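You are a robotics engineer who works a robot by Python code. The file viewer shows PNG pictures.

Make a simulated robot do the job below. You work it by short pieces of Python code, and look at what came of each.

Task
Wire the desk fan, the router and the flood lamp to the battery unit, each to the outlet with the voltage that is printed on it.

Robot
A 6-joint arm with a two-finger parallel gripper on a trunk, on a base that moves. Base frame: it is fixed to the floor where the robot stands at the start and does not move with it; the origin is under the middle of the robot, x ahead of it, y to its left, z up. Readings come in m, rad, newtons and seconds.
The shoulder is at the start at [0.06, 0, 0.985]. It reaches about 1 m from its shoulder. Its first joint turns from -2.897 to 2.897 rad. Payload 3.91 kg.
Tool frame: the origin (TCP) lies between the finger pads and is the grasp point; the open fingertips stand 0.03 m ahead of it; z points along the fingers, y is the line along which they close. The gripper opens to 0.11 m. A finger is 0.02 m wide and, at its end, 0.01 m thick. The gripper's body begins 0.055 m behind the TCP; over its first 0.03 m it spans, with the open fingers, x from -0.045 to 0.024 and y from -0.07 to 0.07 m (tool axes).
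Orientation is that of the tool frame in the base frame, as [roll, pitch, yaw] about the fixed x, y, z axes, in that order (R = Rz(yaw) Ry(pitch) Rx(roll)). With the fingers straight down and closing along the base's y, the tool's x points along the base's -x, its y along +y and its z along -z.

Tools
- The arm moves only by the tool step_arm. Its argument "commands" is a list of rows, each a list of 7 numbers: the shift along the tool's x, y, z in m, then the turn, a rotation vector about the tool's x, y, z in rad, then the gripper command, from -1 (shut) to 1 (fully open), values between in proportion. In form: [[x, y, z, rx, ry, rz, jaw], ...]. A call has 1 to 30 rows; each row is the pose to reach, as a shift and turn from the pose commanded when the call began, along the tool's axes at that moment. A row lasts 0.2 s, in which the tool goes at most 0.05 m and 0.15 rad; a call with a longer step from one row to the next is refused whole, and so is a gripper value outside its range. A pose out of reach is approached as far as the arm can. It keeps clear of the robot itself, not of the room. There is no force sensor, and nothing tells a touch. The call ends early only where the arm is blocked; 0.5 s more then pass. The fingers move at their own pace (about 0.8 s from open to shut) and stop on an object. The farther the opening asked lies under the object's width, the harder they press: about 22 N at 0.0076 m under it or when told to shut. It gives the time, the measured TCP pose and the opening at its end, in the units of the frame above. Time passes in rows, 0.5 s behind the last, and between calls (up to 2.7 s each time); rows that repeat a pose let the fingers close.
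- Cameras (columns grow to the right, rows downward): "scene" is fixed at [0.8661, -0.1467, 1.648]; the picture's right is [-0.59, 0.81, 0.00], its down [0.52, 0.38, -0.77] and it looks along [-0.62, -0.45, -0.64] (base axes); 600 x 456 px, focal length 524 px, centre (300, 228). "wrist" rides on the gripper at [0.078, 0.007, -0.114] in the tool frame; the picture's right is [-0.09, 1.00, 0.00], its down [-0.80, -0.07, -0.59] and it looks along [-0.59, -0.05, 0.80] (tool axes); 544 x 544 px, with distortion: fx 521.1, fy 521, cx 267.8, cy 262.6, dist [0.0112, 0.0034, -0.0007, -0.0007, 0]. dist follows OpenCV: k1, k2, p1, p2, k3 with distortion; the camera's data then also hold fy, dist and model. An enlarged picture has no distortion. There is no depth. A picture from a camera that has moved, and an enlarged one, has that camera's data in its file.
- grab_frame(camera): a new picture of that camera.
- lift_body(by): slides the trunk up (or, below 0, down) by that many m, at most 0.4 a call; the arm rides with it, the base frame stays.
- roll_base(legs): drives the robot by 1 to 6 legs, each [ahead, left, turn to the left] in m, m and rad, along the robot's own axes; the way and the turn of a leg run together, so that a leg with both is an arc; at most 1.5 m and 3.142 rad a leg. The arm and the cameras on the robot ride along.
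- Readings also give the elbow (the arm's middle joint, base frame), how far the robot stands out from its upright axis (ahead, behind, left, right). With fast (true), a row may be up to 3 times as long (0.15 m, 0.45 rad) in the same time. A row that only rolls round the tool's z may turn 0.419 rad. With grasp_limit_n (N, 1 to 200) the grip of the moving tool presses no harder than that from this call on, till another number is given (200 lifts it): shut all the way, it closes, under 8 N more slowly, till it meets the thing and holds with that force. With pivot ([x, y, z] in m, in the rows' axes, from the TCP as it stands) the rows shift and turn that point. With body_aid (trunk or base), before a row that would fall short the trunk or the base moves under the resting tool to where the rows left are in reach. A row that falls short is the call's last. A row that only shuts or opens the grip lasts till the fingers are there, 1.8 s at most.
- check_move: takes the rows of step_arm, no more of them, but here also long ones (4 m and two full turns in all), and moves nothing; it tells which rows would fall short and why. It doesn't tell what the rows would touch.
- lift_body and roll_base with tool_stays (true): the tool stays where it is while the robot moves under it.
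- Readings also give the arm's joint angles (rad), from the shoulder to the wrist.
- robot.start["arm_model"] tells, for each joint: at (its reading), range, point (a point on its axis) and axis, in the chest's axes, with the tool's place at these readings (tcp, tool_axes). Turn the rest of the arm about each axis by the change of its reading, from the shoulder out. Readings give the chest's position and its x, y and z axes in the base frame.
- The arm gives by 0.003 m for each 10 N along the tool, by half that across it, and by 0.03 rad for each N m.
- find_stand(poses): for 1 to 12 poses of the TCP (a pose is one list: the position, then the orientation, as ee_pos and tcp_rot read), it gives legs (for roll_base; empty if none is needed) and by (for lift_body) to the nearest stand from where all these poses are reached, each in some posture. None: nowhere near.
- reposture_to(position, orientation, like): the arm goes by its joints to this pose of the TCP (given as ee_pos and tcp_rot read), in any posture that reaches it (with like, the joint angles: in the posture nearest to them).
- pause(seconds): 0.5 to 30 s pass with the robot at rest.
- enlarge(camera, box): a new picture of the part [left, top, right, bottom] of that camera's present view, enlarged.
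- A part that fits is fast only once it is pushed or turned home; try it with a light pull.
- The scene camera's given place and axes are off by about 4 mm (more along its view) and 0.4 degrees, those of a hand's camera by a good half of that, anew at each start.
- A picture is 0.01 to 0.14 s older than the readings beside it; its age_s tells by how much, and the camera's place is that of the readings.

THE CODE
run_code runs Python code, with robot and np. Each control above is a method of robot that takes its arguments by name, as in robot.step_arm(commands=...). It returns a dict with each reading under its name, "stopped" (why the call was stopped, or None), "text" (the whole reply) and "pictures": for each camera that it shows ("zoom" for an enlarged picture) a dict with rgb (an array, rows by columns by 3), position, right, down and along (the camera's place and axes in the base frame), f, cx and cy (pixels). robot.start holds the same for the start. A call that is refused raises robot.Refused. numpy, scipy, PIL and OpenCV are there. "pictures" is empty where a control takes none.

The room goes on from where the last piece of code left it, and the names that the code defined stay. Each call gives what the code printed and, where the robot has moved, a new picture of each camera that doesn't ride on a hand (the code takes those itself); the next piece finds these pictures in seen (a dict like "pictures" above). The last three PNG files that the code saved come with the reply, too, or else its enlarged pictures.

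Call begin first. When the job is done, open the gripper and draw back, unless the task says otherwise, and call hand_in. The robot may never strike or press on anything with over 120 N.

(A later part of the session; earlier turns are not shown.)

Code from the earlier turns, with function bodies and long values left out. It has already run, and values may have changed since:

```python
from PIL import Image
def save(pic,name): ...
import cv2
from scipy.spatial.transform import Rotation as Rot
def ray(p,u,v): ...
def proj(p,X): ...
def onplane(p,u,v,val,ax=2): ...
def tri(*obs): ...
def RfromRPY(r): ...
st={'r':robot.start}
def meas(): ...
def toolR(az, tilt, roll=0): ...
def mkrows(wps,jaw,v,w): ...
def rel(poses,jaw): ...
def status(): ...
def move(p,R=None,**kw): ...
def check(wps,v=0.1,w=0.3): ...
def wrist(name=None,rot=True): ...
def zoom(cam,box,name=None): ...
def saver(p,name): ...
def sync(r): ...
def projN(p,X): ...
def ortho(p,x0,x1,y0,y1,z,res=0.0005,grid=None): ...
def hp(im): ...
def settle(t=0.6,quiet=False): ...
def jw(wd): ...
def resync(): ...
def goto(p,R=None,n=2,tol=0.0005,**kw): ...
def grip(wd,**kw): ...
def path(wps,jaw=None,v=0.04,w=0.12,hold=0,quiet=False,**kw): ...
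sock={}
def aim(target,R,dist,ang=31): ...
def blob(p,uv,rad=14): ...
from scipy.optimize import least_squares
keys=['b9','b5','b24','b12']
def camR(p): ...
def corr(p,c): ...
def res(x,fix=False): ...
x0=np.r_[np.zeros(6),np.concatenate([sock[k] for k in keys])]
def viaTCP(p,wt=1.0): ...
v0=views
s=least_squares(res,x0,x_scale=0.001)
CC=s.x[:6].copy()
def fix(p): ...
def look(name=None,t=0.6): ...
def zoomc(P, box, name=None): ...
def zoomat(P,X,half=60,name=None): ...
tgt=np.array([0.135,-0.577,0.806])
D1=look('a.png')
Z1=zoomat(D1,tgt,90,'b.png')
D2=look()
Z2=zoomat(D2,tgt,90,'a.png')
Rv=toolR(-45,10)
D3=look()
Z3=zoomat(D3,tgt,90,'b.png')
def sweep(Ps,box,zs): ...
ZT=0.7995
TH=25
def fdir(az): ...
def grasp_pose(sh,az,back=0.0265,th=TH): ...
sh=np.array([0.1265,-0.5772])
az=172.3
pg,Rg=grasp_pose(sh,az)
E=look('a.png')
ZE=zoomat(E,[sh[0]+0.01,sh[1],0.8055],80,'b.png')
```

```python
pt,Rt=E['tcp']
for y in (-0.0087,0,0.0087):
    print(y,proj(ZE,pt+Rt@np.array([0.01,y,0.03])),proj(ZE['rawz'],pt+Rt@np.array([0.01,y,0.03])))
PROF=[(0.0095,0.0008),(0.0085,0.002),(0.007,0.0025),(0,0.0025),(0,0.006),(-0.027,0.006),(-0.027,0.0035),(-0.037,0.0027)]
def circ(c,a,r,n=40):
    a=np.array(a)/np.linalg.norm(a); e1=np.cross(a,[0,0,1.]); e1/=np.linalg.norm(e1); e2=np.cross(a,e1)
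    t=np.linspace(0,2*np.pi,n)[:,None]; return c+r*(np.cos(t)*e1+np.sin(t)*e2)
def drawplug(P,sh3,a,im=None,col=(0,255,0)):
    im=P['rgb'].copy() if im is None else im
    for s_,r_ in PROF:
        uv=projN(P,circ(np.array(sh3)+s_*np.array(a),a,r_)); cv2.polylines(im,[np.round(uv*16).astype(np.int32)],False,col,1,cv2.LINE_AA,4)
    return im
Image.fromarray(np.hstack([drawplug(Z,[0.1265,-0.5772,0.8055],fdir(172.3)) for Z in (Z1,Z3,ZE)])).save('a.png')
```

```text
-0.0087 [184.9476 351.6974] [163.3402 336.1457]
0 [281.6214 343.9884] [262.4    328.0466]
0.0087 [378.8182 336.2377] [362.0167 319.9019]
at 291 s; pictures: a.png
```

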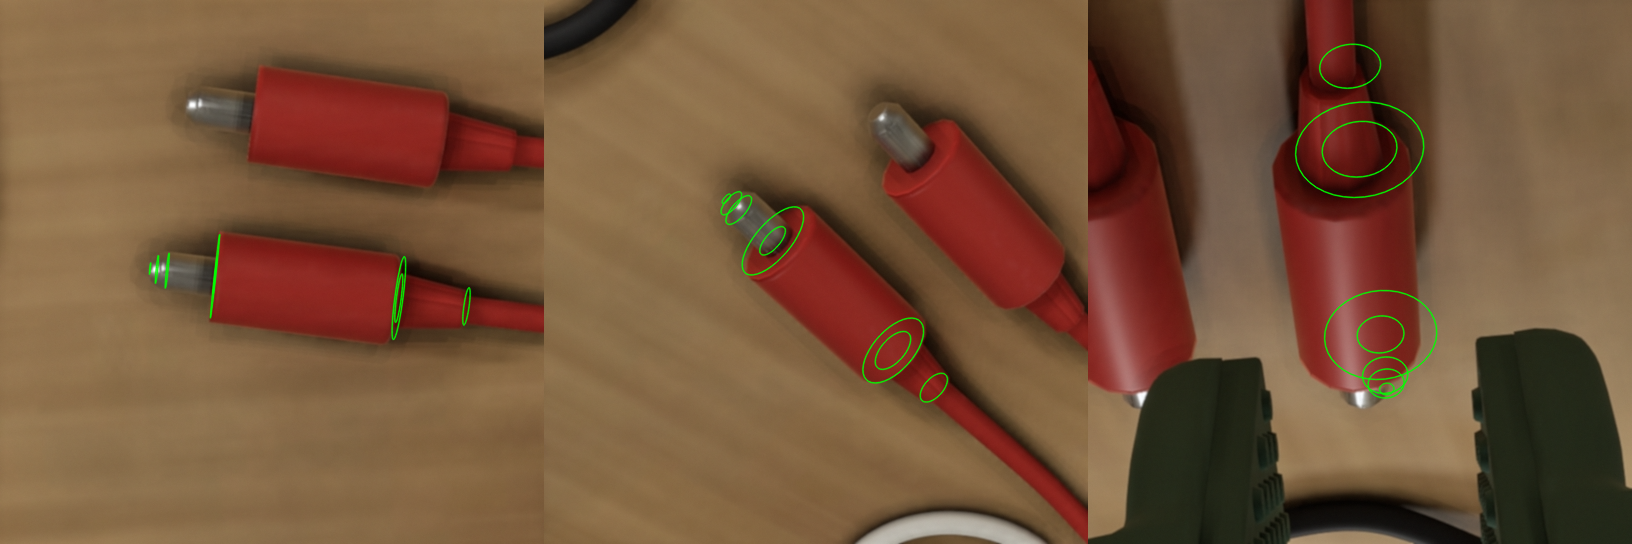

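```python
from scipy.ndimage import map_coordinates
def axis(az,el=0): a=np.radians(az);e=np.radians(el); return np.array([np.cos(a)*np.cos(e),np.sin(a)*np.cos(e),np.sin(e)])
RB=0.0063; LB=0.027
def silpts(P,sh3,a,rb=None,lb=None):
    rb=rb or RB; lb=lb or LB
    sh3=np.array(sh3); w=np.array(P['position'])-sh3; wp=w-(w@a)*a; d=np.linalg.norm(wp); e1=wp/d; e2=np.cross(a,e1)
    ph=np.arccos(rb/d); pts=[];ins=[]
    for sg in (1,-1):
        for s_ in np.linspace(-lb+0.003,-0.001,14):
            pts.append(sh3+s_*a+rb*(np.cos(ph)*e1+sg*np.sin(ph)*e2)); ins.append(sh3+s_*a)
    side=1 if w@a<0 else -1
    for t in np.radians([-70,-60,-50,-40,-30,30,40,50,60,70]):
        q=rb*(side*np.cos(t)*e1+np.sin(t)*e2); pts.append(sh3+q); ins.append(None)
    return np.array(pts)
def fitplug(P,sh3,az,el=0,free=(0,1,3),rng=(25,12,6,4),mask=None,show=None,prior=None):
    lab=cv2.GaussianBlur(cv2.cvtColor(P['rgb'],cv2.COLOR_RGB2LAB).astype(np.float32),(0,0),1.2); lab[...,0]*=0.6
    x=np.r_[sh3,az,el,RB].astype(float); x_0=x.copy(); sc=np.array([1e-3,1e-3,1e-3,1,1,1e-3]); free=list(free)
    f=lambda x: projN(P,silpts(P,x[:3],axis(x[3],x[4]),x[5]))
    for rg in rng:
        uv=f(x); N=[]
        for a_,b_ in ((0,14),(14,28),(28,33),(33,38)):
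            t=np.gradient(uv[a_:b_],axis=0); t/=np.linalg.norm(t,axis=1)[:,None]; N.append(t[:,::-1]*[1,-1])
        N=np.vstack(N); ts=np.arange(-rg,rg+.01,0.5); tg=[];W=[]
        for q,n_ in zip(uv,N):
            xy=q+ts[:,None]*n_
            pr=np.stack([map_coordinates(lab[...,c],[xy[:,1],xy[:,0]],order=1,mode='nearest') for c in range(3)],-1)
            g=np.linalg.norm(np.gradient(pr,axis=0),axis=1); i=int(np.argmax(g*np.exp(-0.5*(ts/rg/1.2)**2))); tg.append(xy[i]); W.append(1.0)
        tg=np.array(tg);W=np.array(W)
        if mask is not None: W=W*mask
        def r_(y):
            xx=x.copy(); xx[free]=y*sc[free]
            out=W*((f(xx)-tg)*N).sum(1)
            if prior is not None: out=np.r_[out,(xx-x_0)[free]/np.array(prior)[free]]
            return out
        s=least_squares(r_,x[free]/sc[free],loss='soft_l1',f_scale=1.0); x[free]=s.x*sc[free]
    im=P['rgb'].copy()
    for q in tg: cv2.circle(im,(int(q[0]),int(q[1])),2,(0,128,255),-1)
    PROF[4]=(0,x[5]);PROF[5]=(-LB,x[5])
    drawplug(P,x[:3],axis(x[3],x[4]),im)
    if show: Image.fromarray(im).save(show)
    print('fit',x,'rms',np.sqrt(np.mean(s.fun**2)).round(2))
    return x,im
ims=[]
for Z,g in ((Z1,[0.1265,-0.5772]),(Z2,[0.1265,-0.5772]),(Z3,[0.1265,-0.5772]),(ZE,[0.1255,-0.5753])):
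    x,im=fitplug(Z,[*g,0.8058],172.3,free=(0,1,3,5),rng=(12,6,4)); ims.append(im)
Image.fromarray(np.hstack(ims[1:])).save('a.png')
```

```text
fit [  0.1264  -0.5773   0.8058 171.839    0.       0.0065] rms 0.23
fit [  0.1263  -0.5761   0.8058 171.8782   0.       0.0065] rms 0.11
fit [  0.1273  -0.5766   0.8058 171.6344   0.       0.0065] rms 0.11
fit [  0.1263  -0.5748   0.8058 171.0854   0.       0.0066] rms 0.36
at 291 s; pictures: a.png
```

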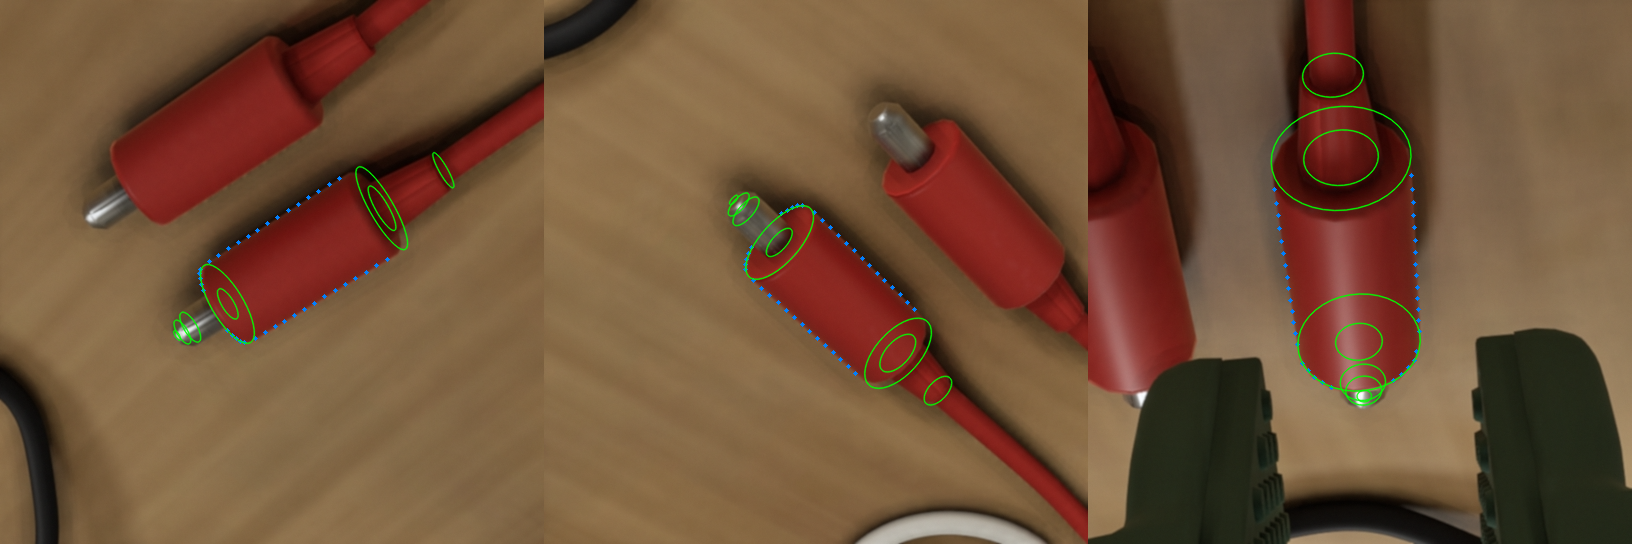

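```python
RB=0.0065
sh=np.array([0.1263,-0.5753]); az=171.6
pg,Rg=grasp_pose(sh,az)
goto(pg+[0,0,0.013],Rg,v=0.006,n=1)
E=look(); ZE=zoomat(E,[sh[0]+0.01,sh[1],0.8055],80)
x,im=fitplug(ZE,[*sh,0.806],az,rng=(15,6,4),show='a.png')
```

```text
t 293.1 pos [ 0.1504 -0.5799  0.8467] err [-2.1157 -0.7288  2.2846] rot err [0.0359 0.0335 0.3069] grip 0.0173 q [1.34, 0.866, 0.0, 1.22, -0.428, 1.253, 2.122] stop None
t 293.7 pos [ 0.1519 -0.5793  0.8455] err [-0.6157 -0.1288  1.0846] rot err [0.0359 0.0335 0.3069] grip 0.0173 q [1.34, 0.867, 0.0, 1.218, -0.428, 1.255, 2.124] stop None
fit [  0.1269  -0.5759   0.806  171.1492   0.       0.0065] rms 0.41
at 294 s; pictures: scene, a.png
```

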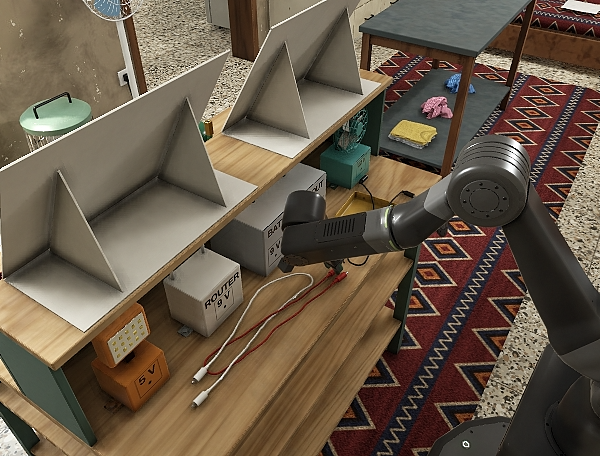

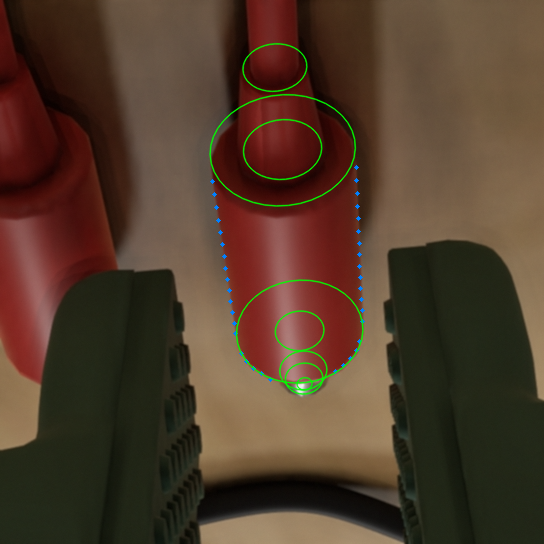

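```python
def fix(p,wt=0.5):
    q=corr(viaTCP(p,wt),CC); q['raw']=p; return q
def look(name=None,t=0.6,wt=1.0,quiet=False):
    settle(t,quiet); p=wrist(name); p['tcp']=meas(); return fix(p,wt)
def nudge(d,rv=None,v=0.003,quiet=False,**kw):
    # relative move in base axes (no resync to noisy readings)
    R2=st['R'] if rv is None else Rot.from_rotvec(np.radians(rv)).as_matrix()@st['R']
    return move(st['p']+np.array(d),R2,v=v,quiet=quiet,**kw)
nudge([0.0005,-0.0004,-0.0135],v=0.002)
E=look('b.png'); ZE=zoomat(E,[sh[0]+0.01,sh[1],0.8055],80)
x,im=fitplug(ZE,[*sh,0.806],az,rng=(15,6,4),show='a.png')
```

```text
t 295.3 pos [ 0.1498 -0.5805  0.831 ] err [-3.2157 -0.9288  0.0846] rot err [0.0523 0.1469 0.3069] grip 0.0173 q [1.34, 0.887, 0.0, 1.227, -0.433, 1.23, 2.135] stop None
t 295.9 pos [ 0.1497 -0.5804  0.8312] err [-3.3157 -0.8288  0.2846] rot err [0.0359 0.0335 0.3069] grip 0.0173 q [1.34, 0.887, 0.0, 1.227, -0.431, 1.229, 2.135] stop None
fit [  0.1252  -0.5774   0.806  179.7424   0.       0.0065] rms 1.92
at 296 s; pictures: scene, b.png, a.png
```

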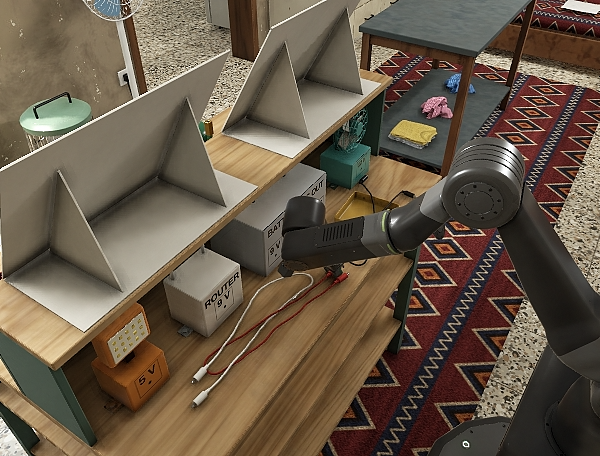

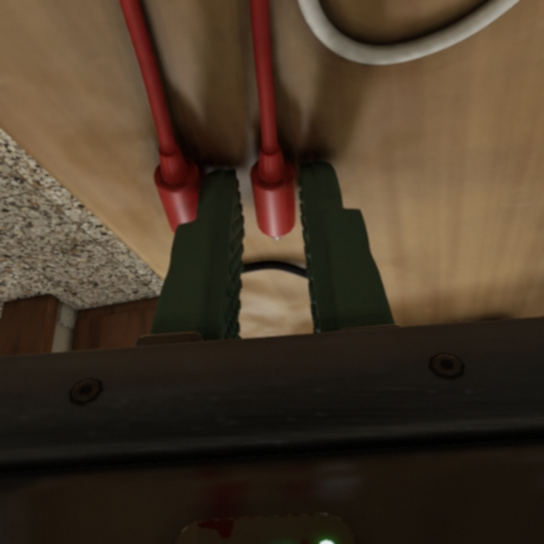

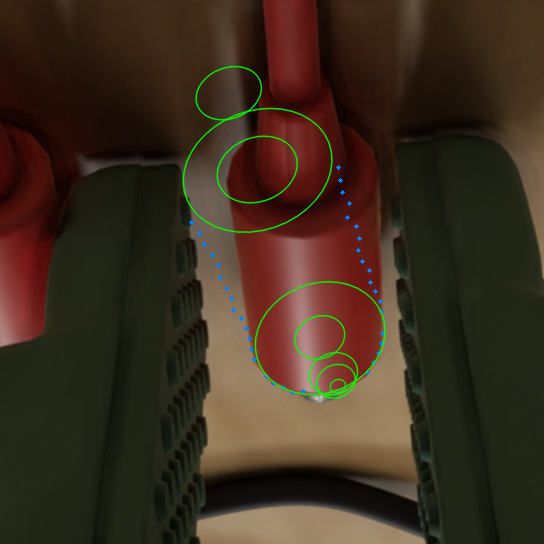

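```python
def feat(P,col):
    rgb=P['rgb'].astype(np.float32)+4
    if col=='red': F=np.log(rgb[...,0]/rgb[...,1])[...,None]
    elif col=='white': F=np.stack([np.log(rgb[...,2]/rgb[...,0])*1.0,np.log(rgb.mean(-1))*0.5],-1)
    else: F=np.stack([np.log(rgb[...,2]/rgb[...,0])*1.0,np.log(rgb.mean(-1))*0.5],-1)
    return cv2.GaussianBlur(F,(0,0),1.3).reshape(F.shape)
def fitplug(P,sh3,az,el=0,col='red',free=(0,1,3),rng=(20,10,5,4),mask=None,show=None,prior=None):
    lab=feat(P,col)
    x=np.r_[sh3,az,el,RB].astype(float); x_0=x.copy(); sc=np.array([1e-3,1e-3,1e-3,1,1,1e-3]); free=list(free)
    f=lambda x: projN(P,silpts(P,x[:3],axis(x[3],x[4]),x[5]))
    for rg in rng:
        uv=f(x); N=[]
        for a_,b_ in ((0,14),(14,28),(28,33),(33,38)):
            t=np.gradient(uv[a_:b_],axis=0); t/=np.linalg.norm(t,axis=1)[:,None]; N.append(t[:,::-1]*[1,-1])
        N=np.vstack(N); cen=proj(P,x[:3]-0.008*axis(x[3],x[4])); N*=np.sign(((uv-cen)*N).sum(1))[:,None]
        ts=np.arange(-rg,rg+.01,0.5); tg=[];W=[]
        for q,n_ in zip(uv,N):
            xy=q+ts[:,None]*n_
            pr=np.stack([map_coordinates(lab[...,c],[xy[:,1],xy[:,0]],order=1,mode='nearest') for c in range(lab.shape[2])],-1)
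            G=np.gradient(pr,axis=0)
            g={'red':lambda:-G[:,0],'white':lambda:-G[:,0]-G[:,1],'black':lambda:-G[:,0]+G[:,1]}[col]()
            i=int(np.argmax(g*np.exp(-0.5*(ts/rg/1.2)**2))); tg.append(xy[i]); W.append(1.0)
        tg=np.array(tg);W=np.array(W)
        if mask is not None: W=W*mask
        def r_(y):
            xx=x.copy(); xx[free]=y*sc[free]
            out=W*((f(xx)-tg)*N).sum(1)
            if prior is not None: out=np.r_[out,(xx-x_0)[free]/np.array(prior)[free]]
            return out
        s=least_squares(r_,x[free]/sc[free],loss='soft_l1',f_scale=1.0); x[free]=s.x*sc[free]
    im=P['rgb'].copy()
    if im.mean()<70: im=np.clip(255*(im/255.)**0.7,0,255).astype(np.uint8)
    for q in tg: cv2.circle(im,(int(q[0]),int(q[1])),2,(0,128,255),-1)
    PROF[4]=(0,x[5]);PROF[5]=(-LB,x[5])
    drawplug(P,x[:3],axis(x[3],x[4]),im)
    if show: Image.fromarray(im).save(show)
    pt,Rt=P['tcp']; fz=Rt[:,2]*[1,1,0]; fz/=np.linalg.norm(fz); d=x[:3]-pt
    print('fit',x,'rms',np.sqrt(np.mean(s.fun**2)).round(2),'| shoulder from TCP fwd,toolY,up mm',np.array([d@fz,d@Rt[:,1],d[2]])*1000,'daz',round((x[3]-np.degrees(np.arctan2(fz[1],fz[0]))+180)%360-180,2))
    return x,im
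x,im=fitplug(ZE,[0.125,-0.577,0.806],172,show='a.png')
x,im=fitplug(ZE,x[:3],x[3],free=(0,1,2,3),rng=(4,4))
x,im=fitplug(ZE,x[:3],x[3],free=(0,1,2,3,4),rng=(4,4))
```

```text
fit [  0.1253  -0.5771   0.806  170.9866   0.       0.0065] rms 0.92 | shoulder from TCP fwd,toolY,up mm [ 24.6038   0.2124 -25.2   ] daz -0.85
fit [  0.1234  -0.5768   0.8049 171.1088   0.       0.0065] rms 0.59 | shoulder from TCP fwd,toolY,up mm [ 26.5415   0.1634 -26.3238] daz -0.73
fit [  0.1241  -0.5769   0.8054 171.1212   2.4058   0.0065] rms 0.54 | shoulder from TCP fwd,toolY,up mm [ 25.8645   0.1847 -25.8206] daz -0.72
at 296 s; pictures: a.png
```

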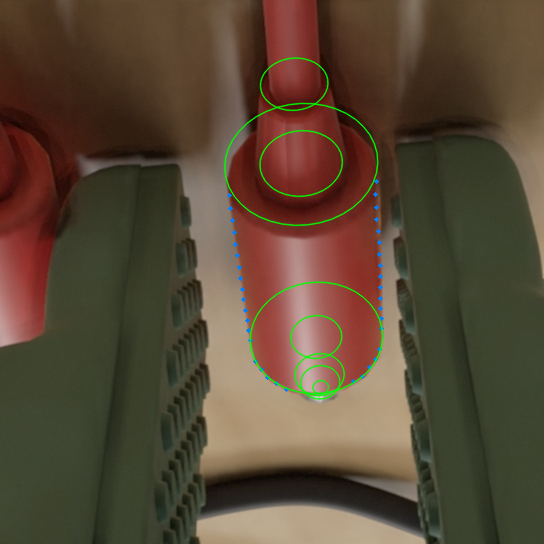

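```python
grip(0)
def inhand(col,name=None,guess=None,wt=1.0,free=(0,1,2,3,4),P=None,prior=(0.01,0.01,0.01,5,1.0,1),**kw):
    P=look(wt=wt,quiet=True) if P is None else P
    pt,Rt=P['tcp']
    s_t,a_t=guess if guess is not None else HOLD
    sh3=pt+Rt@s_t; a=Rt@a_t
    Z=zoomat(P,sh3-0.008*a,70)
    x,im=fitplug(Z,sh3,np.degrees(np.arctan2(a[1],a[0])),np.degrees(np.arcsin(a[2])),col=col,free=free,show=name,prior=prior,**kw)
    return (Rt.T@(x[:3]-pt),Rt.T@axis(x[3],x[4])),P,Z
R0=toolR(0,TH); HOLD0=(R0.T@np.array([0.0258,0,-0.0255]),R0.T@np.array([1.,0,0])); HOLD=HOLD0
h,P,Z=inhand('red','a.png'); print(h)
nudge([0,0,0.04],v=0.008)
h2,P,Z=inhand('red','b.png'); print(h2)
```

```text
t 296.6 pos [ 0.1518 -0.5805  0.8318] err [-1.2157 -0.9288  0.8846] rot err [ 0.0277 -0.0233  0.3069] grip 0.0117 q [1.342, 0.887, 0.0, 1.227, -0.431, 1.229, 2.133] stop None
fit [  0.1189  -0.5745   0.8017 172.2673  -0.1504   0.0065] rms 1.53 | shoulder from TCP fwd,toolY,up mm [ 33.4591  -1.1463 -30.1034] daz 0.69
(array([-0.0174, -0.0011,  0.0415]), array([-0.9036,  0.0071,  0.4283]))
t 298.9 pos [ 0.1532 -0.5803  0.8714] err [ 0.1843 -0.7288  0.4846] rot err [0.2146 0.1813 0.234 ] grip 0.0116 q [1.34, 0.838, 0.0, 1.189, -0.419, 1.309, 2.098] stop None
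fit [  0.1163  -0.5743   0.8401 172.3301   0.2208   0.0065] rms 1.23 | shoulder from TCP fwd,toolY,up mm [ 36.2838  -1.2306 -31.7475] daz 0.89
(array([-0.0193, -0.0012,  0.0442]), array([-0.9064,  0.0087,  0.4224]))
at 299 s; pictures: scene, a.png, b.png
```

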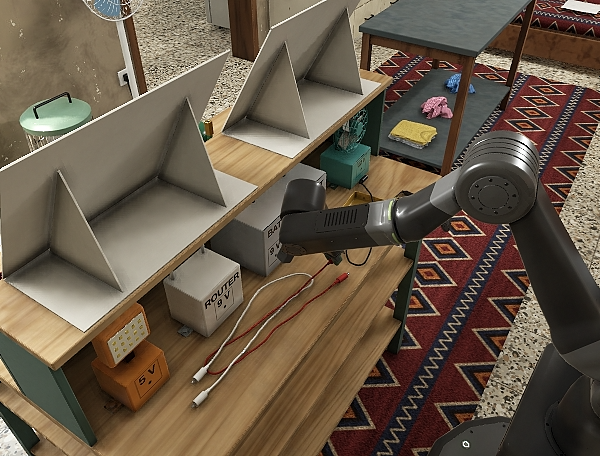

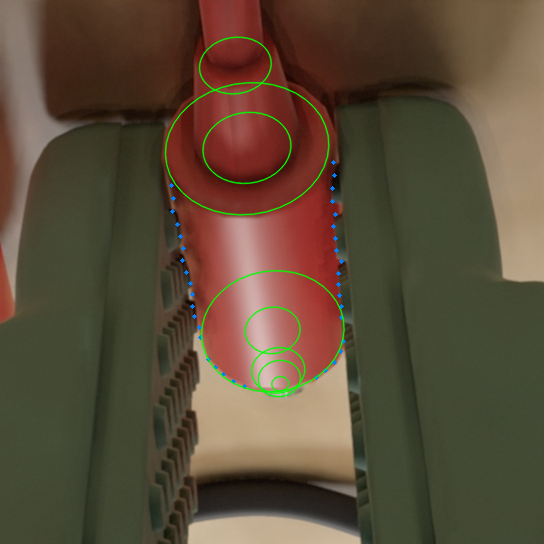

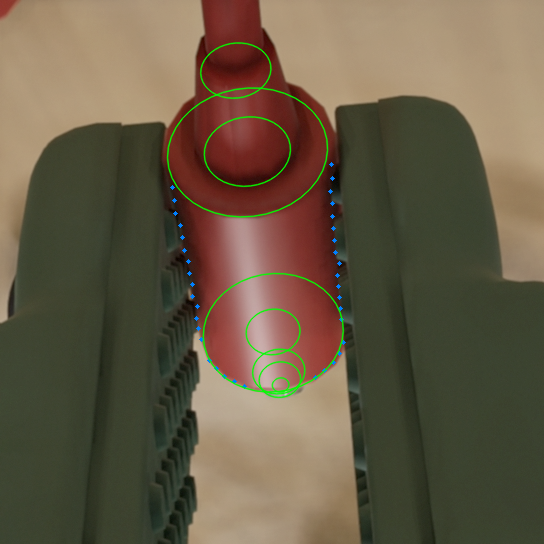

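```python
h2,P,Z=inhand('red','b.png',free=(0,1),P=P,prior=None); print(h2,HOLD0)
AZF=-86.5
def face_img(P,c,az=AZF,w=0.045,lo=-0.045,hi=0.06,res=0.0002):
    f=fdir(az); r_=np.cross(f,[0,0,1.])
    us=np.arange(-w,w,res); vs=np.arange(hi,lo,-res); U,V=np.meshgrid(us,vs)
    uv=projN(P,c+U[...,None]*r_+V[...,None]*np.array([0,0,1.])).astype(np.float32)
    return cv2.remap(P['rgb'],uv[...,0],uv[...,1],cv2.INTER_CUBIC)
ims=[face_img(fix(v0[i]),sock['b5']) for i in (0,1,9)]
Image.fromarray(np.clip(np.hstack(ims)*1.8,0,255).astype(np.uint8)).save('a.png')
for im in ims:
    g=im.mean(-1)
    row=g[300:330].mean(0); col=g[:,120:150].mean(1)
    print([ (np.argmin(row[a:b])+a)*0.2-45 for a,b in ((60,110),(340,390))],[60-(np.argmin(col[a:b])+a)*0.2 for a,b in ((60,125),(330,400))])
```

```text
fit [  0.1269  -0.5765   0.8464 171.8343   0.2103   0.0065] rms 2.25 | shoulder from TCP fwd,toolY,up mm [ 25.4175  -0.6384 -25.405 ] daz 0.4
(array([-0.0122, -0.0006,  0.0338]), array([-0.9063,  0.    ,  0.4226])) (array([-0.0126,  0.    ,  0.034 ]), array([-0.9063,  0.    ,  0.4226]))
[np.float64(-27.0), np.float64(27.0)] [np.float64(36.4), np.float64(-16.60000000000001)]
[np.float64(-26.599999999999998), np.float64(27.200000000000003)] [np.float64(37.0), np.float64(-15.799999999999997)]
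[np.float64(-26.8), np.float64(27.200000000000003)] [np.float64(37.599999999999994), np.float64(-15.200000000000003)]
at 299 s; pictures: b.png, a.png
```

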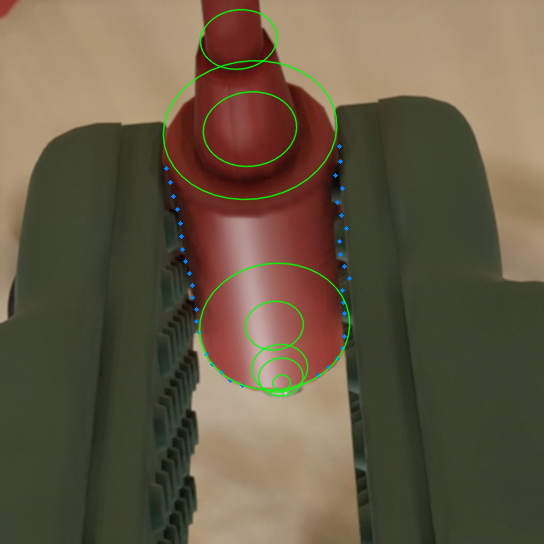

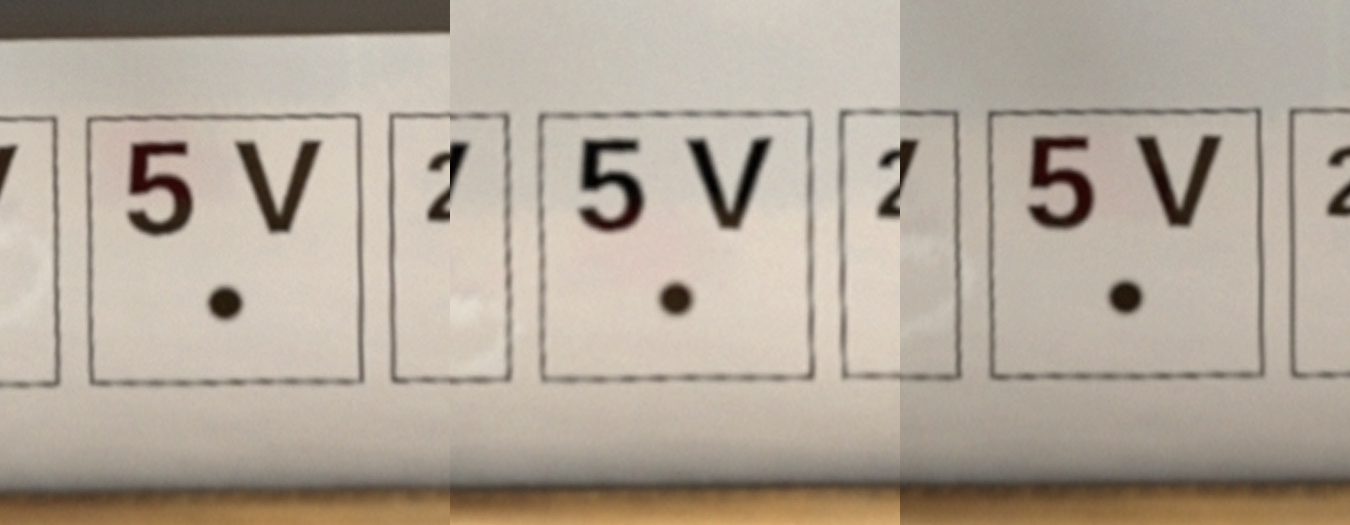

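```python
HOLD=(R0.T@np.array([0.0258,0,-0.0257])+np.array([0,-0.0005,0]),R0.T@np.array([1.,0,0]))
LP=0.0095
def ins_pose(s,gap,up=0.0,az=AZF):
    Rr=toolR(az,TH); return np.array(s)-fdir(az)*(gap+LP)+[0,0,up]-Rr@HOLD[0],Rr
p1,R1=ins_pose(sock['b9'],0.035,0.035); print(p1)
path([(st['p']+[0,0,0.03],st['R']),([0.19,-0.59,0.90],toolR(-130,TH)),(p1,R1)],v=0.015,w=0.1)
F=look('a.png')
```

```text
[ 0.1991 -0.6245  0.8998]
t 304.3 pos [ 0.198  -0.6232  0.9004] err [-1.082   1.3045  0.5995] rot err [-0.1412 -0.1954  0.094 ] grip 0.0116 q [1.389, 0.677, 0.0, 1.332, -0.077, 0.695, 0.171] stop None
t 304.9 pos [ 0.1982 -0.623   0.9004] err [-0.882   1.5045  0.5995] rot err [-0.1414 -0.1953 -0.0206] grip 0.0116 q [1.389, 0.677, 0.0, 1.333, -0.079, 0.695, 0.173] stop None
at 305 s; pictures: scene, a.png
```

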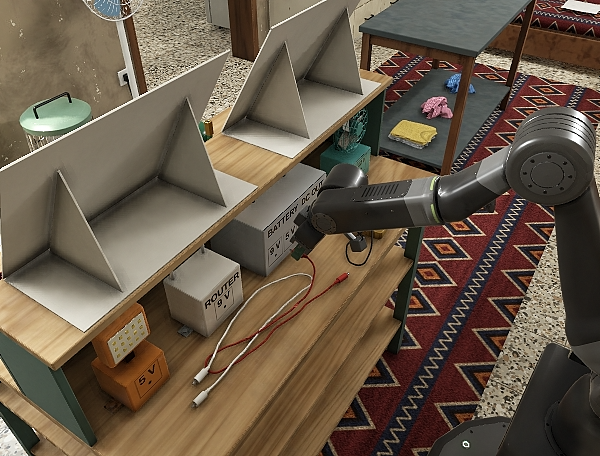

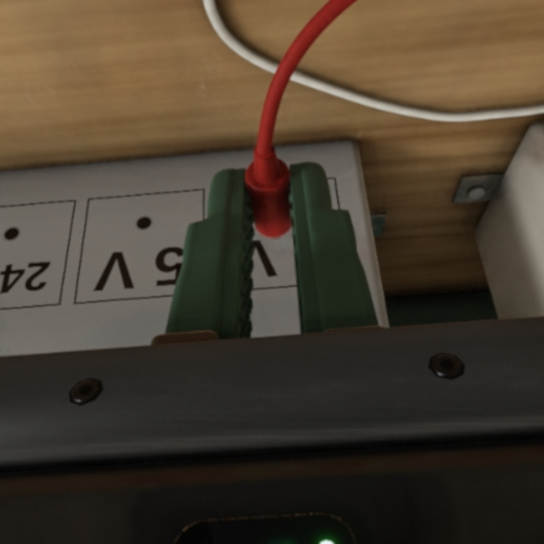

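```python
FW,FLO,FHI=0.0268,-0.0159,0.0368
def fitframe(P,s0,az=AZF,edges='lrtb',rng=(8,4,3),show=None,hole=True,dims=None,freeaz=False):
    g=cv2.GaussianBlur(P['rgb'].astype(np.float32).mean(-1),(0,0),0.8); sc=P['f']/521
    fw,flo,fhi=dims or (FW,FLO,FHI)
    L={'l':[(-fw,v) for v in np.linspace(flo+.002,fhi-.002,14)],'r':[(fw,v) for v in np.linspace(flo+.002,fhi-.002,14)],'b':[(u,flo) for u in np.linspace(-fw+.002,fw-.002,14)],'t':[(u,fhi) for u in np.linspace(-fw+.002,fw-.002,14)]}
    uvs=np.array(sum([L[e] for e in edges],[]))
    def f(x):
        r_=np.cross(fdir(x[3]),[0,0,1.]); rot=np.radians(x[4]); e1=r_*np.cos(rot)+np.array([0,0,np.sin(rot)]); e2=-r_*np.sin(rot)+np.array([0,0,np.cos(rot)])
        return projN(P,x[:3]/1000+uvs[:,:1]*e1+uvs[:,1:]*e2)
    x=np.r_[np.array(s0)*1000,az,0.]; x_0=x.copy()
    hb=blob(P,proj(P,s0),int(16*sc)) if hole else None
    if hb is not None: x[:3]=1000*plane_hit(P,hb[:2],s0,az)
    for rg in rng:
        uv=f(x); N=[]
        for a_ in range(0,len(uv),14):
            t=np.gradient(uv[a_:a_+14],axis=0); t/=np.linalg.norm(t,axis=1)[:,None]; N.append(t[:,::-1]*[1,-1])
        N=np.vstack(N); ts=np.arange(-rg*sc,rg*sc+.01,0.1); tg=[];W=[]
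        for q,n_ in zip(uv,N):
            sm=lambda o: map_coordinates(g,[(q+(ts+o)[:,None]*n_)[:,1],(q+(ts+o)[:,None]*n_)[:,0]],order=2,mode='nearest',prefilter=False)
            c=sm(0); rid=np.minimum(sm(2.5*sc),sm(-2.5*sc))-c; rs=(sm(2.5*sc)+sm(-2.5*sc))/2-c; i=int(np.argmax(np.where(rid>0.5*rid.max(),rs,-1e9))); tg.append(q+ts[i]*n_); W.append(float(rid[i]>0.06*c[i] and 0<q[0]<543 and 0<q[1]<543))
        tg=np.array(tg);W=np.array(W)
        def r_(y):
            out=np.r_[W*((f(y)-tg)*N).sum(1)/sc,(y-x_0)/[10,10,10,3 if freeaz else 0.3,1]*0.3]
            if hb is not None: out=np.r_[out,3*(proj(P,y[:3]/1000)-hb[:2])/sc]
            return out
        s=least_squares(r_,x,loss='soft_l1',f_scale=0.3); x=s.x
    if show:
        im=np.clip(255*(P['rgb']/255.)**0.7,0,255).astype(np.uint8)
        for q,w_ in zip(tg,W): cv2.circle(im,(int(round(q[0])),int(round(q[1]))),1,(0,255,0) if w_ else (255,0,0),-1)
        Image.fromarray(im).save(show)
    print('frame',x,'n',W.sum(),'hole',hb,'rms',np.sqrt(np.mean(s.fun**2)).round(2)); return x[:3]/1000,x[3]
def plane_hit(P,uv,s0,az=AZF):
    o,d=ray(P,*uv); n=fdir(az); return o+d*((np.array(s0)-o)@n)/(d@n)
def offs(P,s,az=AZF):
    pt,Rt=P['tcp']; tip=pt+Rt@(HOLD[0]+LP*HOLD[1]); d=np.array(s)-tip; f=fdir(az); r_=np.cross(f,[0,0,1.])
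    o=np.array([d@f,d@r_,d[2]]); print('hole from tip: fwd,right,up mm',o*1000); return o
def vec(fw,rt,up,az=AZF): f=fdir(az); return f*fw+np.cross(f,[0,0,1.])*rt+np.array([0,0,up])
s5,_=fitframe(F,sock['b5'],show='a.png',freeaz=True); print(sock['b5'])
s9=s5+vec(0,-0.060,0); print(s9); o=offs(F,s9)
nudge(vec(o[0]-0.015,o[1],o[2]),v=0.006)
F=look('b.png'); ZF=zoomat(F,sock['b9'],95,'c.png')
```

```text
frame [ 142.2073 -696.8365  841.7124  -86.7838    0.6105] n 43.0 hole [143.4517 222.508   14.      12.    ] rms 0.14
[ 0.1425 -0.6983  0.8396]
[ 0.2021 -0.6932  0.8417]
hole from tip: fwd,right,up mm [ 34.9121  -0.0334 -33.0805]
t 306.5 pos [ 0.1993 -0.6443  0.867 ] err [-1.031   0.0775  0.28  ] rot err [-0.1414 -0.1953 -0.0206] grip 0.0116 q [1.393, 0.757, 0.0, 1.295, -0.08, 0.651, 0.173] stop None
t 307.1 pos [ 0.1995 -0.6439  0.867 ] err [-0.831   0.4775  0.28  ] rot err [-0.1414 -0.1953 -0.0206] grip 0.0116 q [1.393, 0.757, 0.0, 1.297, -0.08, 0.651, 0.173] stop None
at 307 s; pictures: scene, a.png, b.png, c.png
```

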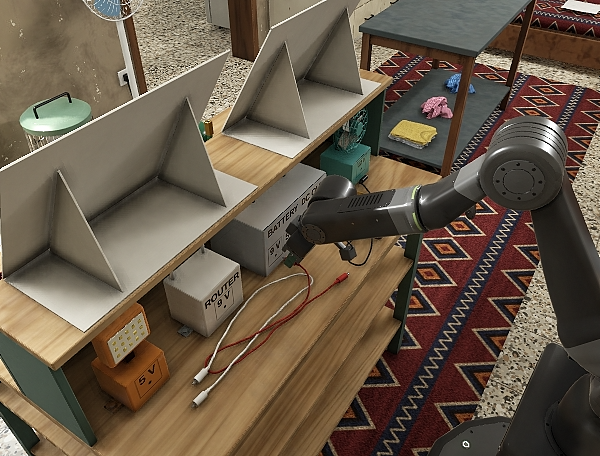

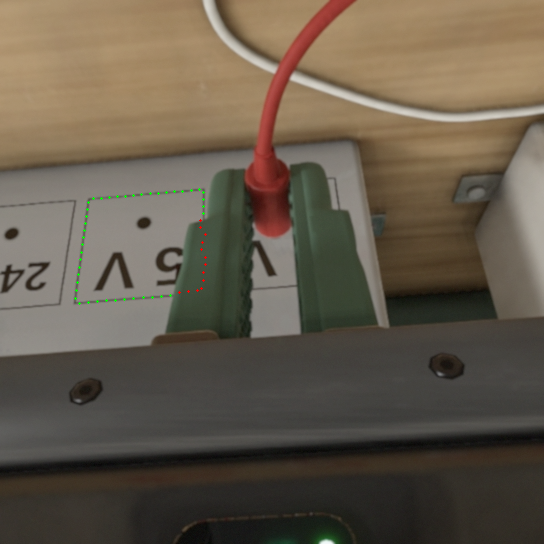

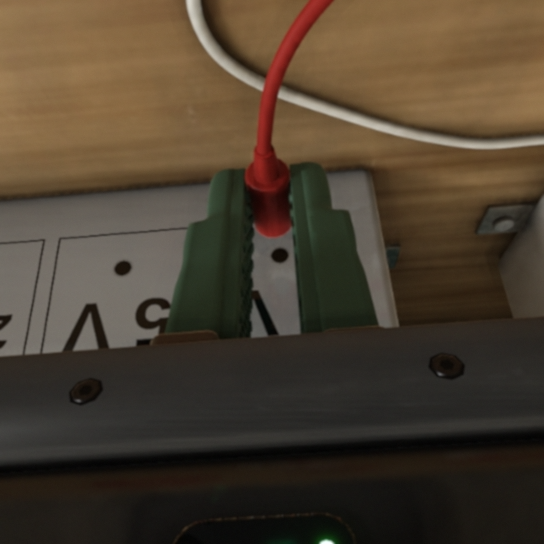

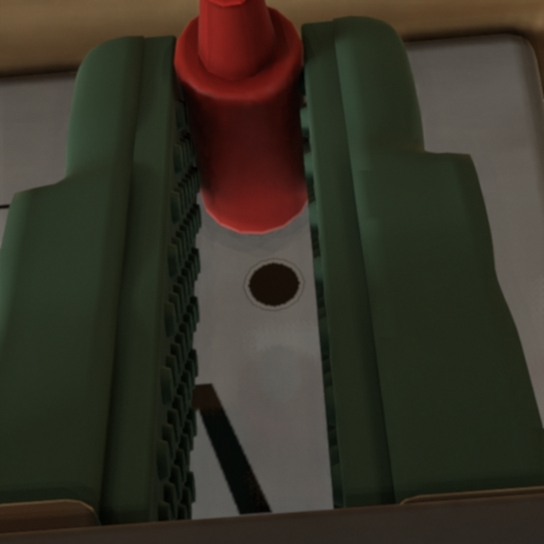

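```python
def holeoff(P,gap,az=AZF,name=None,uv=None):
    pt,Rt=P['tcp']; tip=pt+Rt@(HOLD[0]+LP*HOLD[1]); s0=tip+fdir(az)*gap
    Z=zoomat(P,s0,48)
    g=cv2.GaussianBlur(Z['rgb'].astype(np.float32).max(-1),(0,0),1.5)
    u,v=proj(Z,s0); R_=Z['f']*0.0033/np.linalg.norm(s0-Z['position'])
    # search the darkest disc with a bright ring round it
    best=None; yy,xx=np.mgrid[-70:71,-70:71]; rr=np.hypot(xx/R_,yy/(R_*0.87))
    ker=(rr<0.95)/ (rr<0.95).sum()*-1.0+((rr>1.05)&(rr<1.3))/((rr>1.05)&(rr<1.3)).sum()
    sc=cv2.filter2D(g,-1,ker.astype(np.float32)); m=np.zeros_like(sc,bool); m[int(v-90):int(v+90),int(u-70):int(u+70)]=True
    iy,ix=np.unravel_index(np.argmax(np.where(m,sc,-1e9)),sc.shape)
    s=plane_hit(Z,(ix,iy),s0,az)
    im=np.clip(255*(Z['rgb']/255.)**0.7,0,255).astype(np.uint8)
    cv2.polylines(im,[np.round(projN(Z,circ(s,fdir(az),0.0033))*16).astype(np.int32)],False,(255,255,0),1,cv2.LINE_AA,4)
    cv2.drawMarker(im,(int(u),int(v)),(0,255,255),0,14,1)
    PROF[4]=(0,RB);PROF[5]=(-LB,RB)
    drawplug(Z,pt+Rt@HOLD[0],Rt@HOLD[1],im)
    if name: Image.fromarray(im).save(name)
    print('hole at',s); return offs(P,s,az)
s5,_=fitframe(F,sock['b5'],edges='lb'); offs(F,s5+vec(0,-0.060,0))
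o=holeoff(F,0.015,name='a.png')
nudge(vec(0.006,o[1],o[2]),v=0.002)
F=look(); o=holeoff(F,0.009,name='b.png')
```

```text
frame [ 141.8526 -699.4997  840.5654  -86.4736    0.5029] n 13.0 hole [122.4227 267.7264  17.      15.    ] rms 0.06
hole from tip: fwd,right,up mm [16.6083  0.5048 -0.8274]
hole at [ 0.2027 -0.6942  0.8411]
hole from tip: fwd,right,up mm [15.     -0.5584 -0.3095]
t 308.2 pos [ 0.2004 -0.6496  0.8673] err [-0.8546  0.7322  0.8895] rot err [-0.027  -0.1885 -0.0208] grip 0.0116 q [1.393, 0.77, 0.0, 1.274, -0.079, 0.661, 0.171] stop None
t 308.8 pos [ 0.2003 -0.6495  0.8672] err [-0.9546  0.8322  0.7895] rot err [-0.1414 -0.1953 -0.0206] grip 0.0116 q [1.395, 0.77, 0.0, 1.274, -0.079, 0.661, 0.171] stop None
hole at [ 0.2029 -0.6938  0.8412]
hole from tip: fwd,right,up mm [ 9.     -0.2827 -0.381 ]
at 309 s; pictures: scene, a.png, b.png
```

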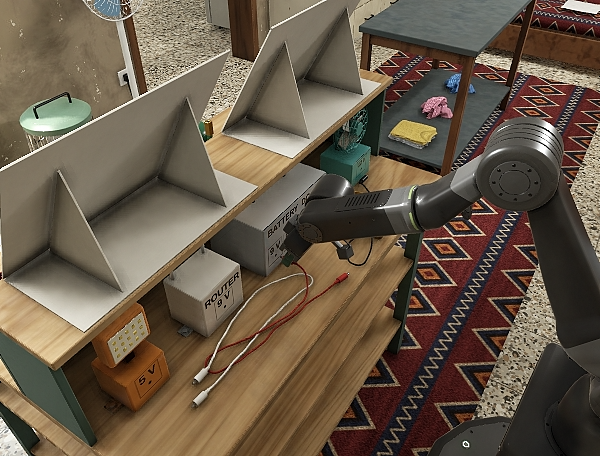

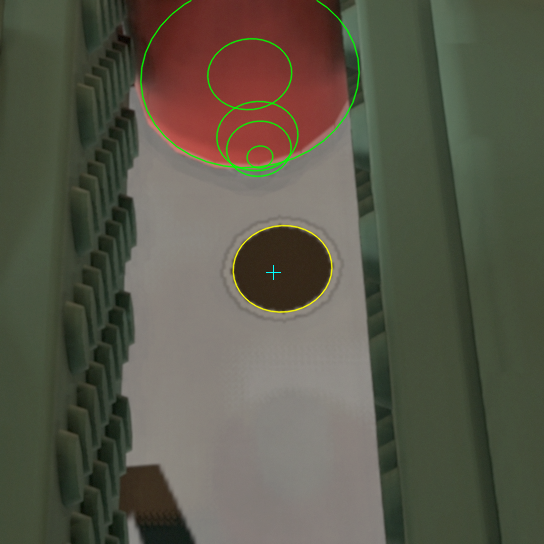

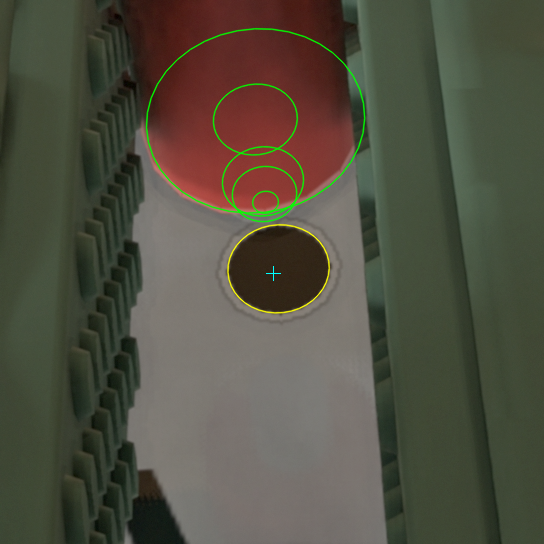

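```python
def prog(name=None):
    F=look(quiet=True); s5,_=fitframe(F,sock['b5'],edges='lb'); offs(F,s5+vec(0,-0.060,0))
    pt,Rt=F['tcp']; Z=zoomat(F,pt+Rt@(HOLD[0]-0.008*HOLD[1]),70)
    im=np.clip(255*(Z['rgb']/255.)**0.7,0,255).astype(np.uint8); drawplug(Z,pt+Rt@HOLD[0],Rt@HOLD[1],im)
    if name: Image.fromarray(im).save(name)
    return F
nudge(vec(0.003,o[1],o[2]-0.0002),v=0.002)
prog('a.png')
nudge(vec(0.009,0,0),v=0.0015)
prog('b.png')
nudge(vec(0.004,0,0),v=0.001)
prog('c.png');
```

```text
t 309.7 pos [ 0.2011 -0.6523  0.8662] err [-0.6199  1.0093  0.3704] rot err [-0.1414 -0.1953 -0.0206] grip 0.0116 q [1.395, 0.777, 0.0, 1.26, -0.079, 0.667, 0.169] stop None
frame [ 142.6688 -696.9382  840.5814  -86.4367    0.3728] n 16.0 hole [111.961  255.2428  17.      15.    ] rms 0.14
hole from tip: fwd,right,up mm [ 5.6134  0.7178 -0.2115]
t 311.9 pos [ 0.2011 -0.6618  0.8655] err [-1.1694  0.4925 -0.3296] rot err [-0.027  -0.1885 -0.0208] grip 0.0117 q [1.396, 0.792, 0.0, 1.232, -0.075, 0.681, 0.166] stop None
frame [ 142.3765 -698.0062  841.3168  -86.4818    0.4922] n 21.0 hole [104.2356 247.6491  18.      16.    ] rms 0.22
hole from tip: fwd,right,up mm [-2.7634  0.3951  1.4946]
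t 313.8 pos [ 0.2008 -0.6639  0.8656] err [-1.7136  2.3851 -0.2296] rot err [ 0.316  -0.1684 -0.136 ] grip 0.0116 q [1.396, 0.801, 0.0, 1.213, -0.072, 0.698, 0.162] stop None
frame [ 141.888  -696.8988  841.4211  -86.7513    0.596 ] n 22.0 hole [101.4964 243.6881  18.      16.    ] rms 0.26
hole from tip: fwd,right,up mm [-5.8204  0.2791  1.71  ]
at 314 s; pictures: scene, a.png, b.png, c.png
```

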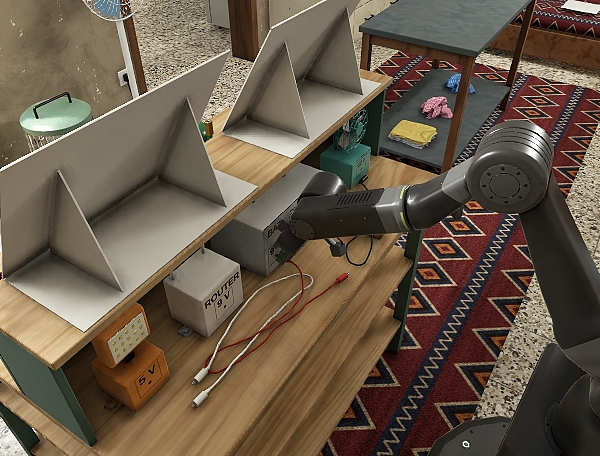

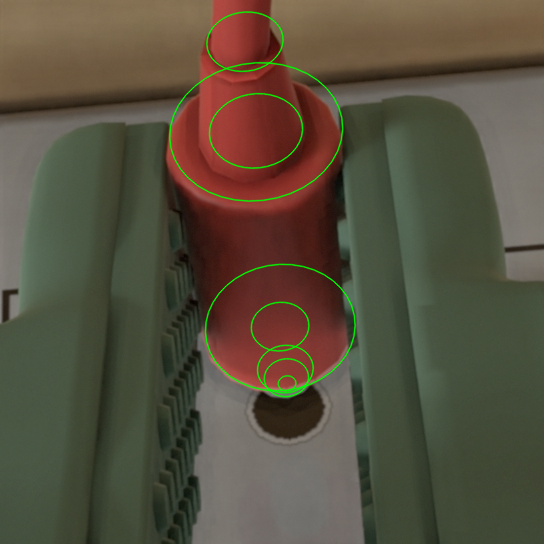

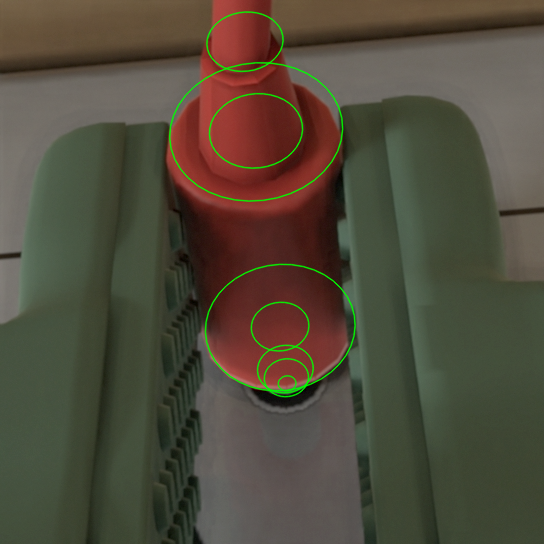

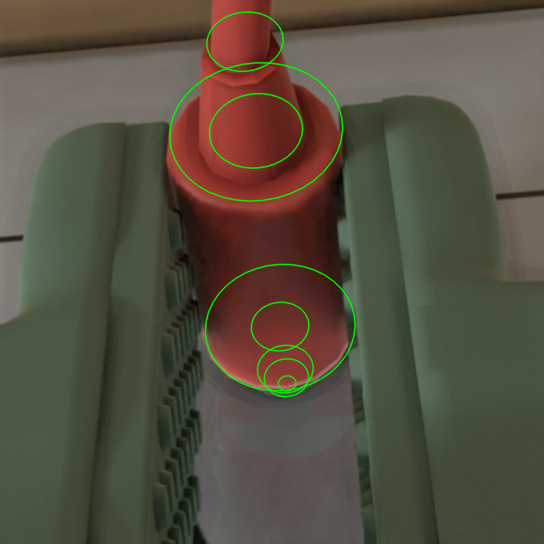

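```python
for nm in 'abc':
    nudge(vec(0.0025,0,0),v=0.001)
    prog(nm+'.png')
```

```text
t 315.1 pos [ 0.2011 -0.6647  0.8648] err [-1.5662  4.0804 -1.0296] rot err [ 0.4273 -0.1098 -0.1602] grip 0.0116 q [1.396, 0.805, 0.0, 1.208, -0.072, 0.703, 0.161] stop None
frame [ 142.2639 -696.4724  841.4829  -86.5662    0.4994] n 23.0 hole [ 99.7086 241.2288  18.      16.    ] rms 0.27
hole from tip: fwd,right,up mm [-7.5881  0.2006  1.8424]
t 316.6 pos [ 0.2021 -0.6679  0.8659] err [-0.7188  3.3758  0.0704] rot err [ 0.7134 -0.0923 -0.0459] grip 0.0116 q [1.396, 0.81, 0.0, 1.196, -0.072, 0.714, 0.162] stop None
frame [ 143.0945 -697.9631  841.5003  -86.5643    0.5258] n 24.0 hole [ 98.574 239.432  18.     16.   ] rms 0.25
hole from tip: fwd,right,up mm [-8.5491  0.264   1.7697]
t 318.0 pos [ 0.2016 -0.6709  0.8656] err [-1.3714  2.8711 -0.2296] rot err [ 0.3131 -0.1162 -0.0455] grip 0.0116 q [1.398, 0.817, 0.0, 1.185, -0.07, 0.712, 0.157] stop None
frame [ 142.3749 -697.2926  841.752   -86.7467    0.6087] n 25.0 hole [ 94.2322 233.9828  19.      17.    ] rms 0.31
hole from tip: fwd,right,up mm [-12.486    0.2586   1.9705]
at 319 s; pictures: scene, a.png, b.png, c.png
```

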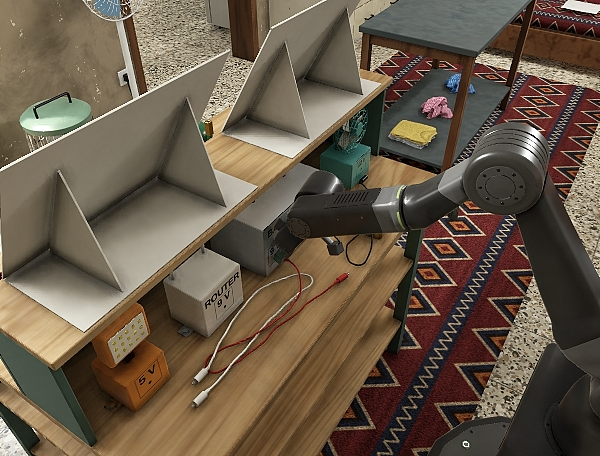

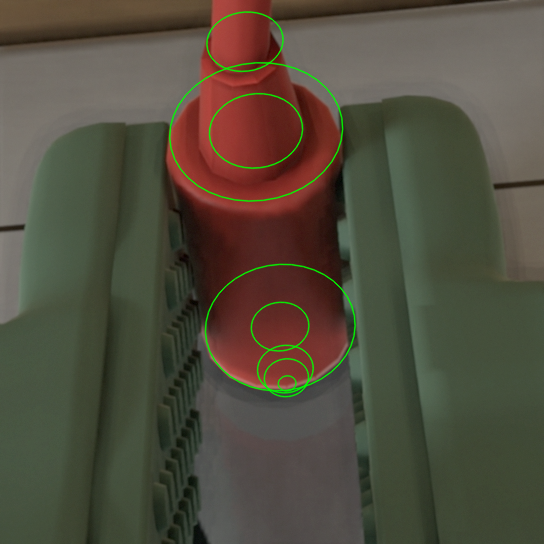

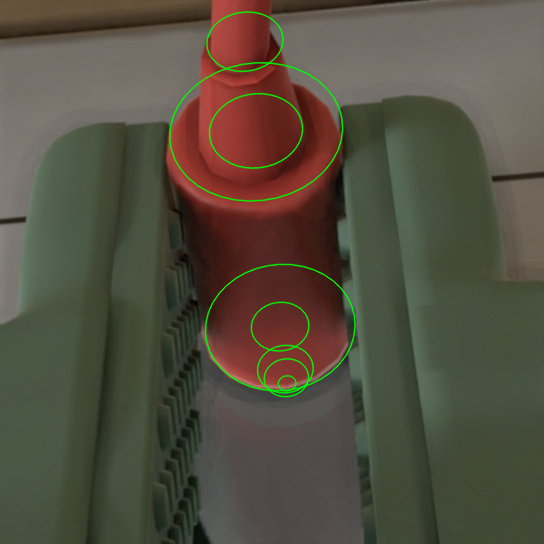

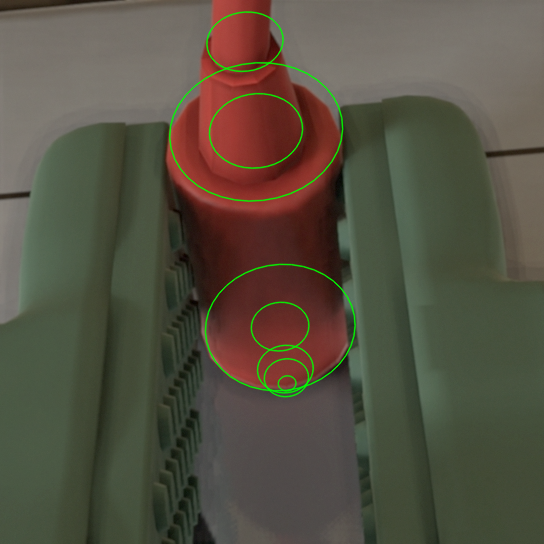

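```python
nudge(vec(0.002,0,0),v=0.001)
prog('a.png');
```

```text
t 319.5 pos [ 0.2016 -0.671   0.8658] err [-1.4935  4.7674 -0.0296] rot err [ 0.5388 -0.0495  0.1595] grip 0.0116 q [1.398, 0.82, 0.0, 1.18, -0.068, 0.719, 0.155] stop None
frame [ 142.3609 -697.3859  841.8201  -86.6621    0.6813] n 26.0 hole [ 94.2524 233.5611  19.      16.    ] rms 0.28
hole from tip: fwd,right,up mm [-12.3393   0.291    2.0482]
at 320 s; pictures: scene, a.png
```

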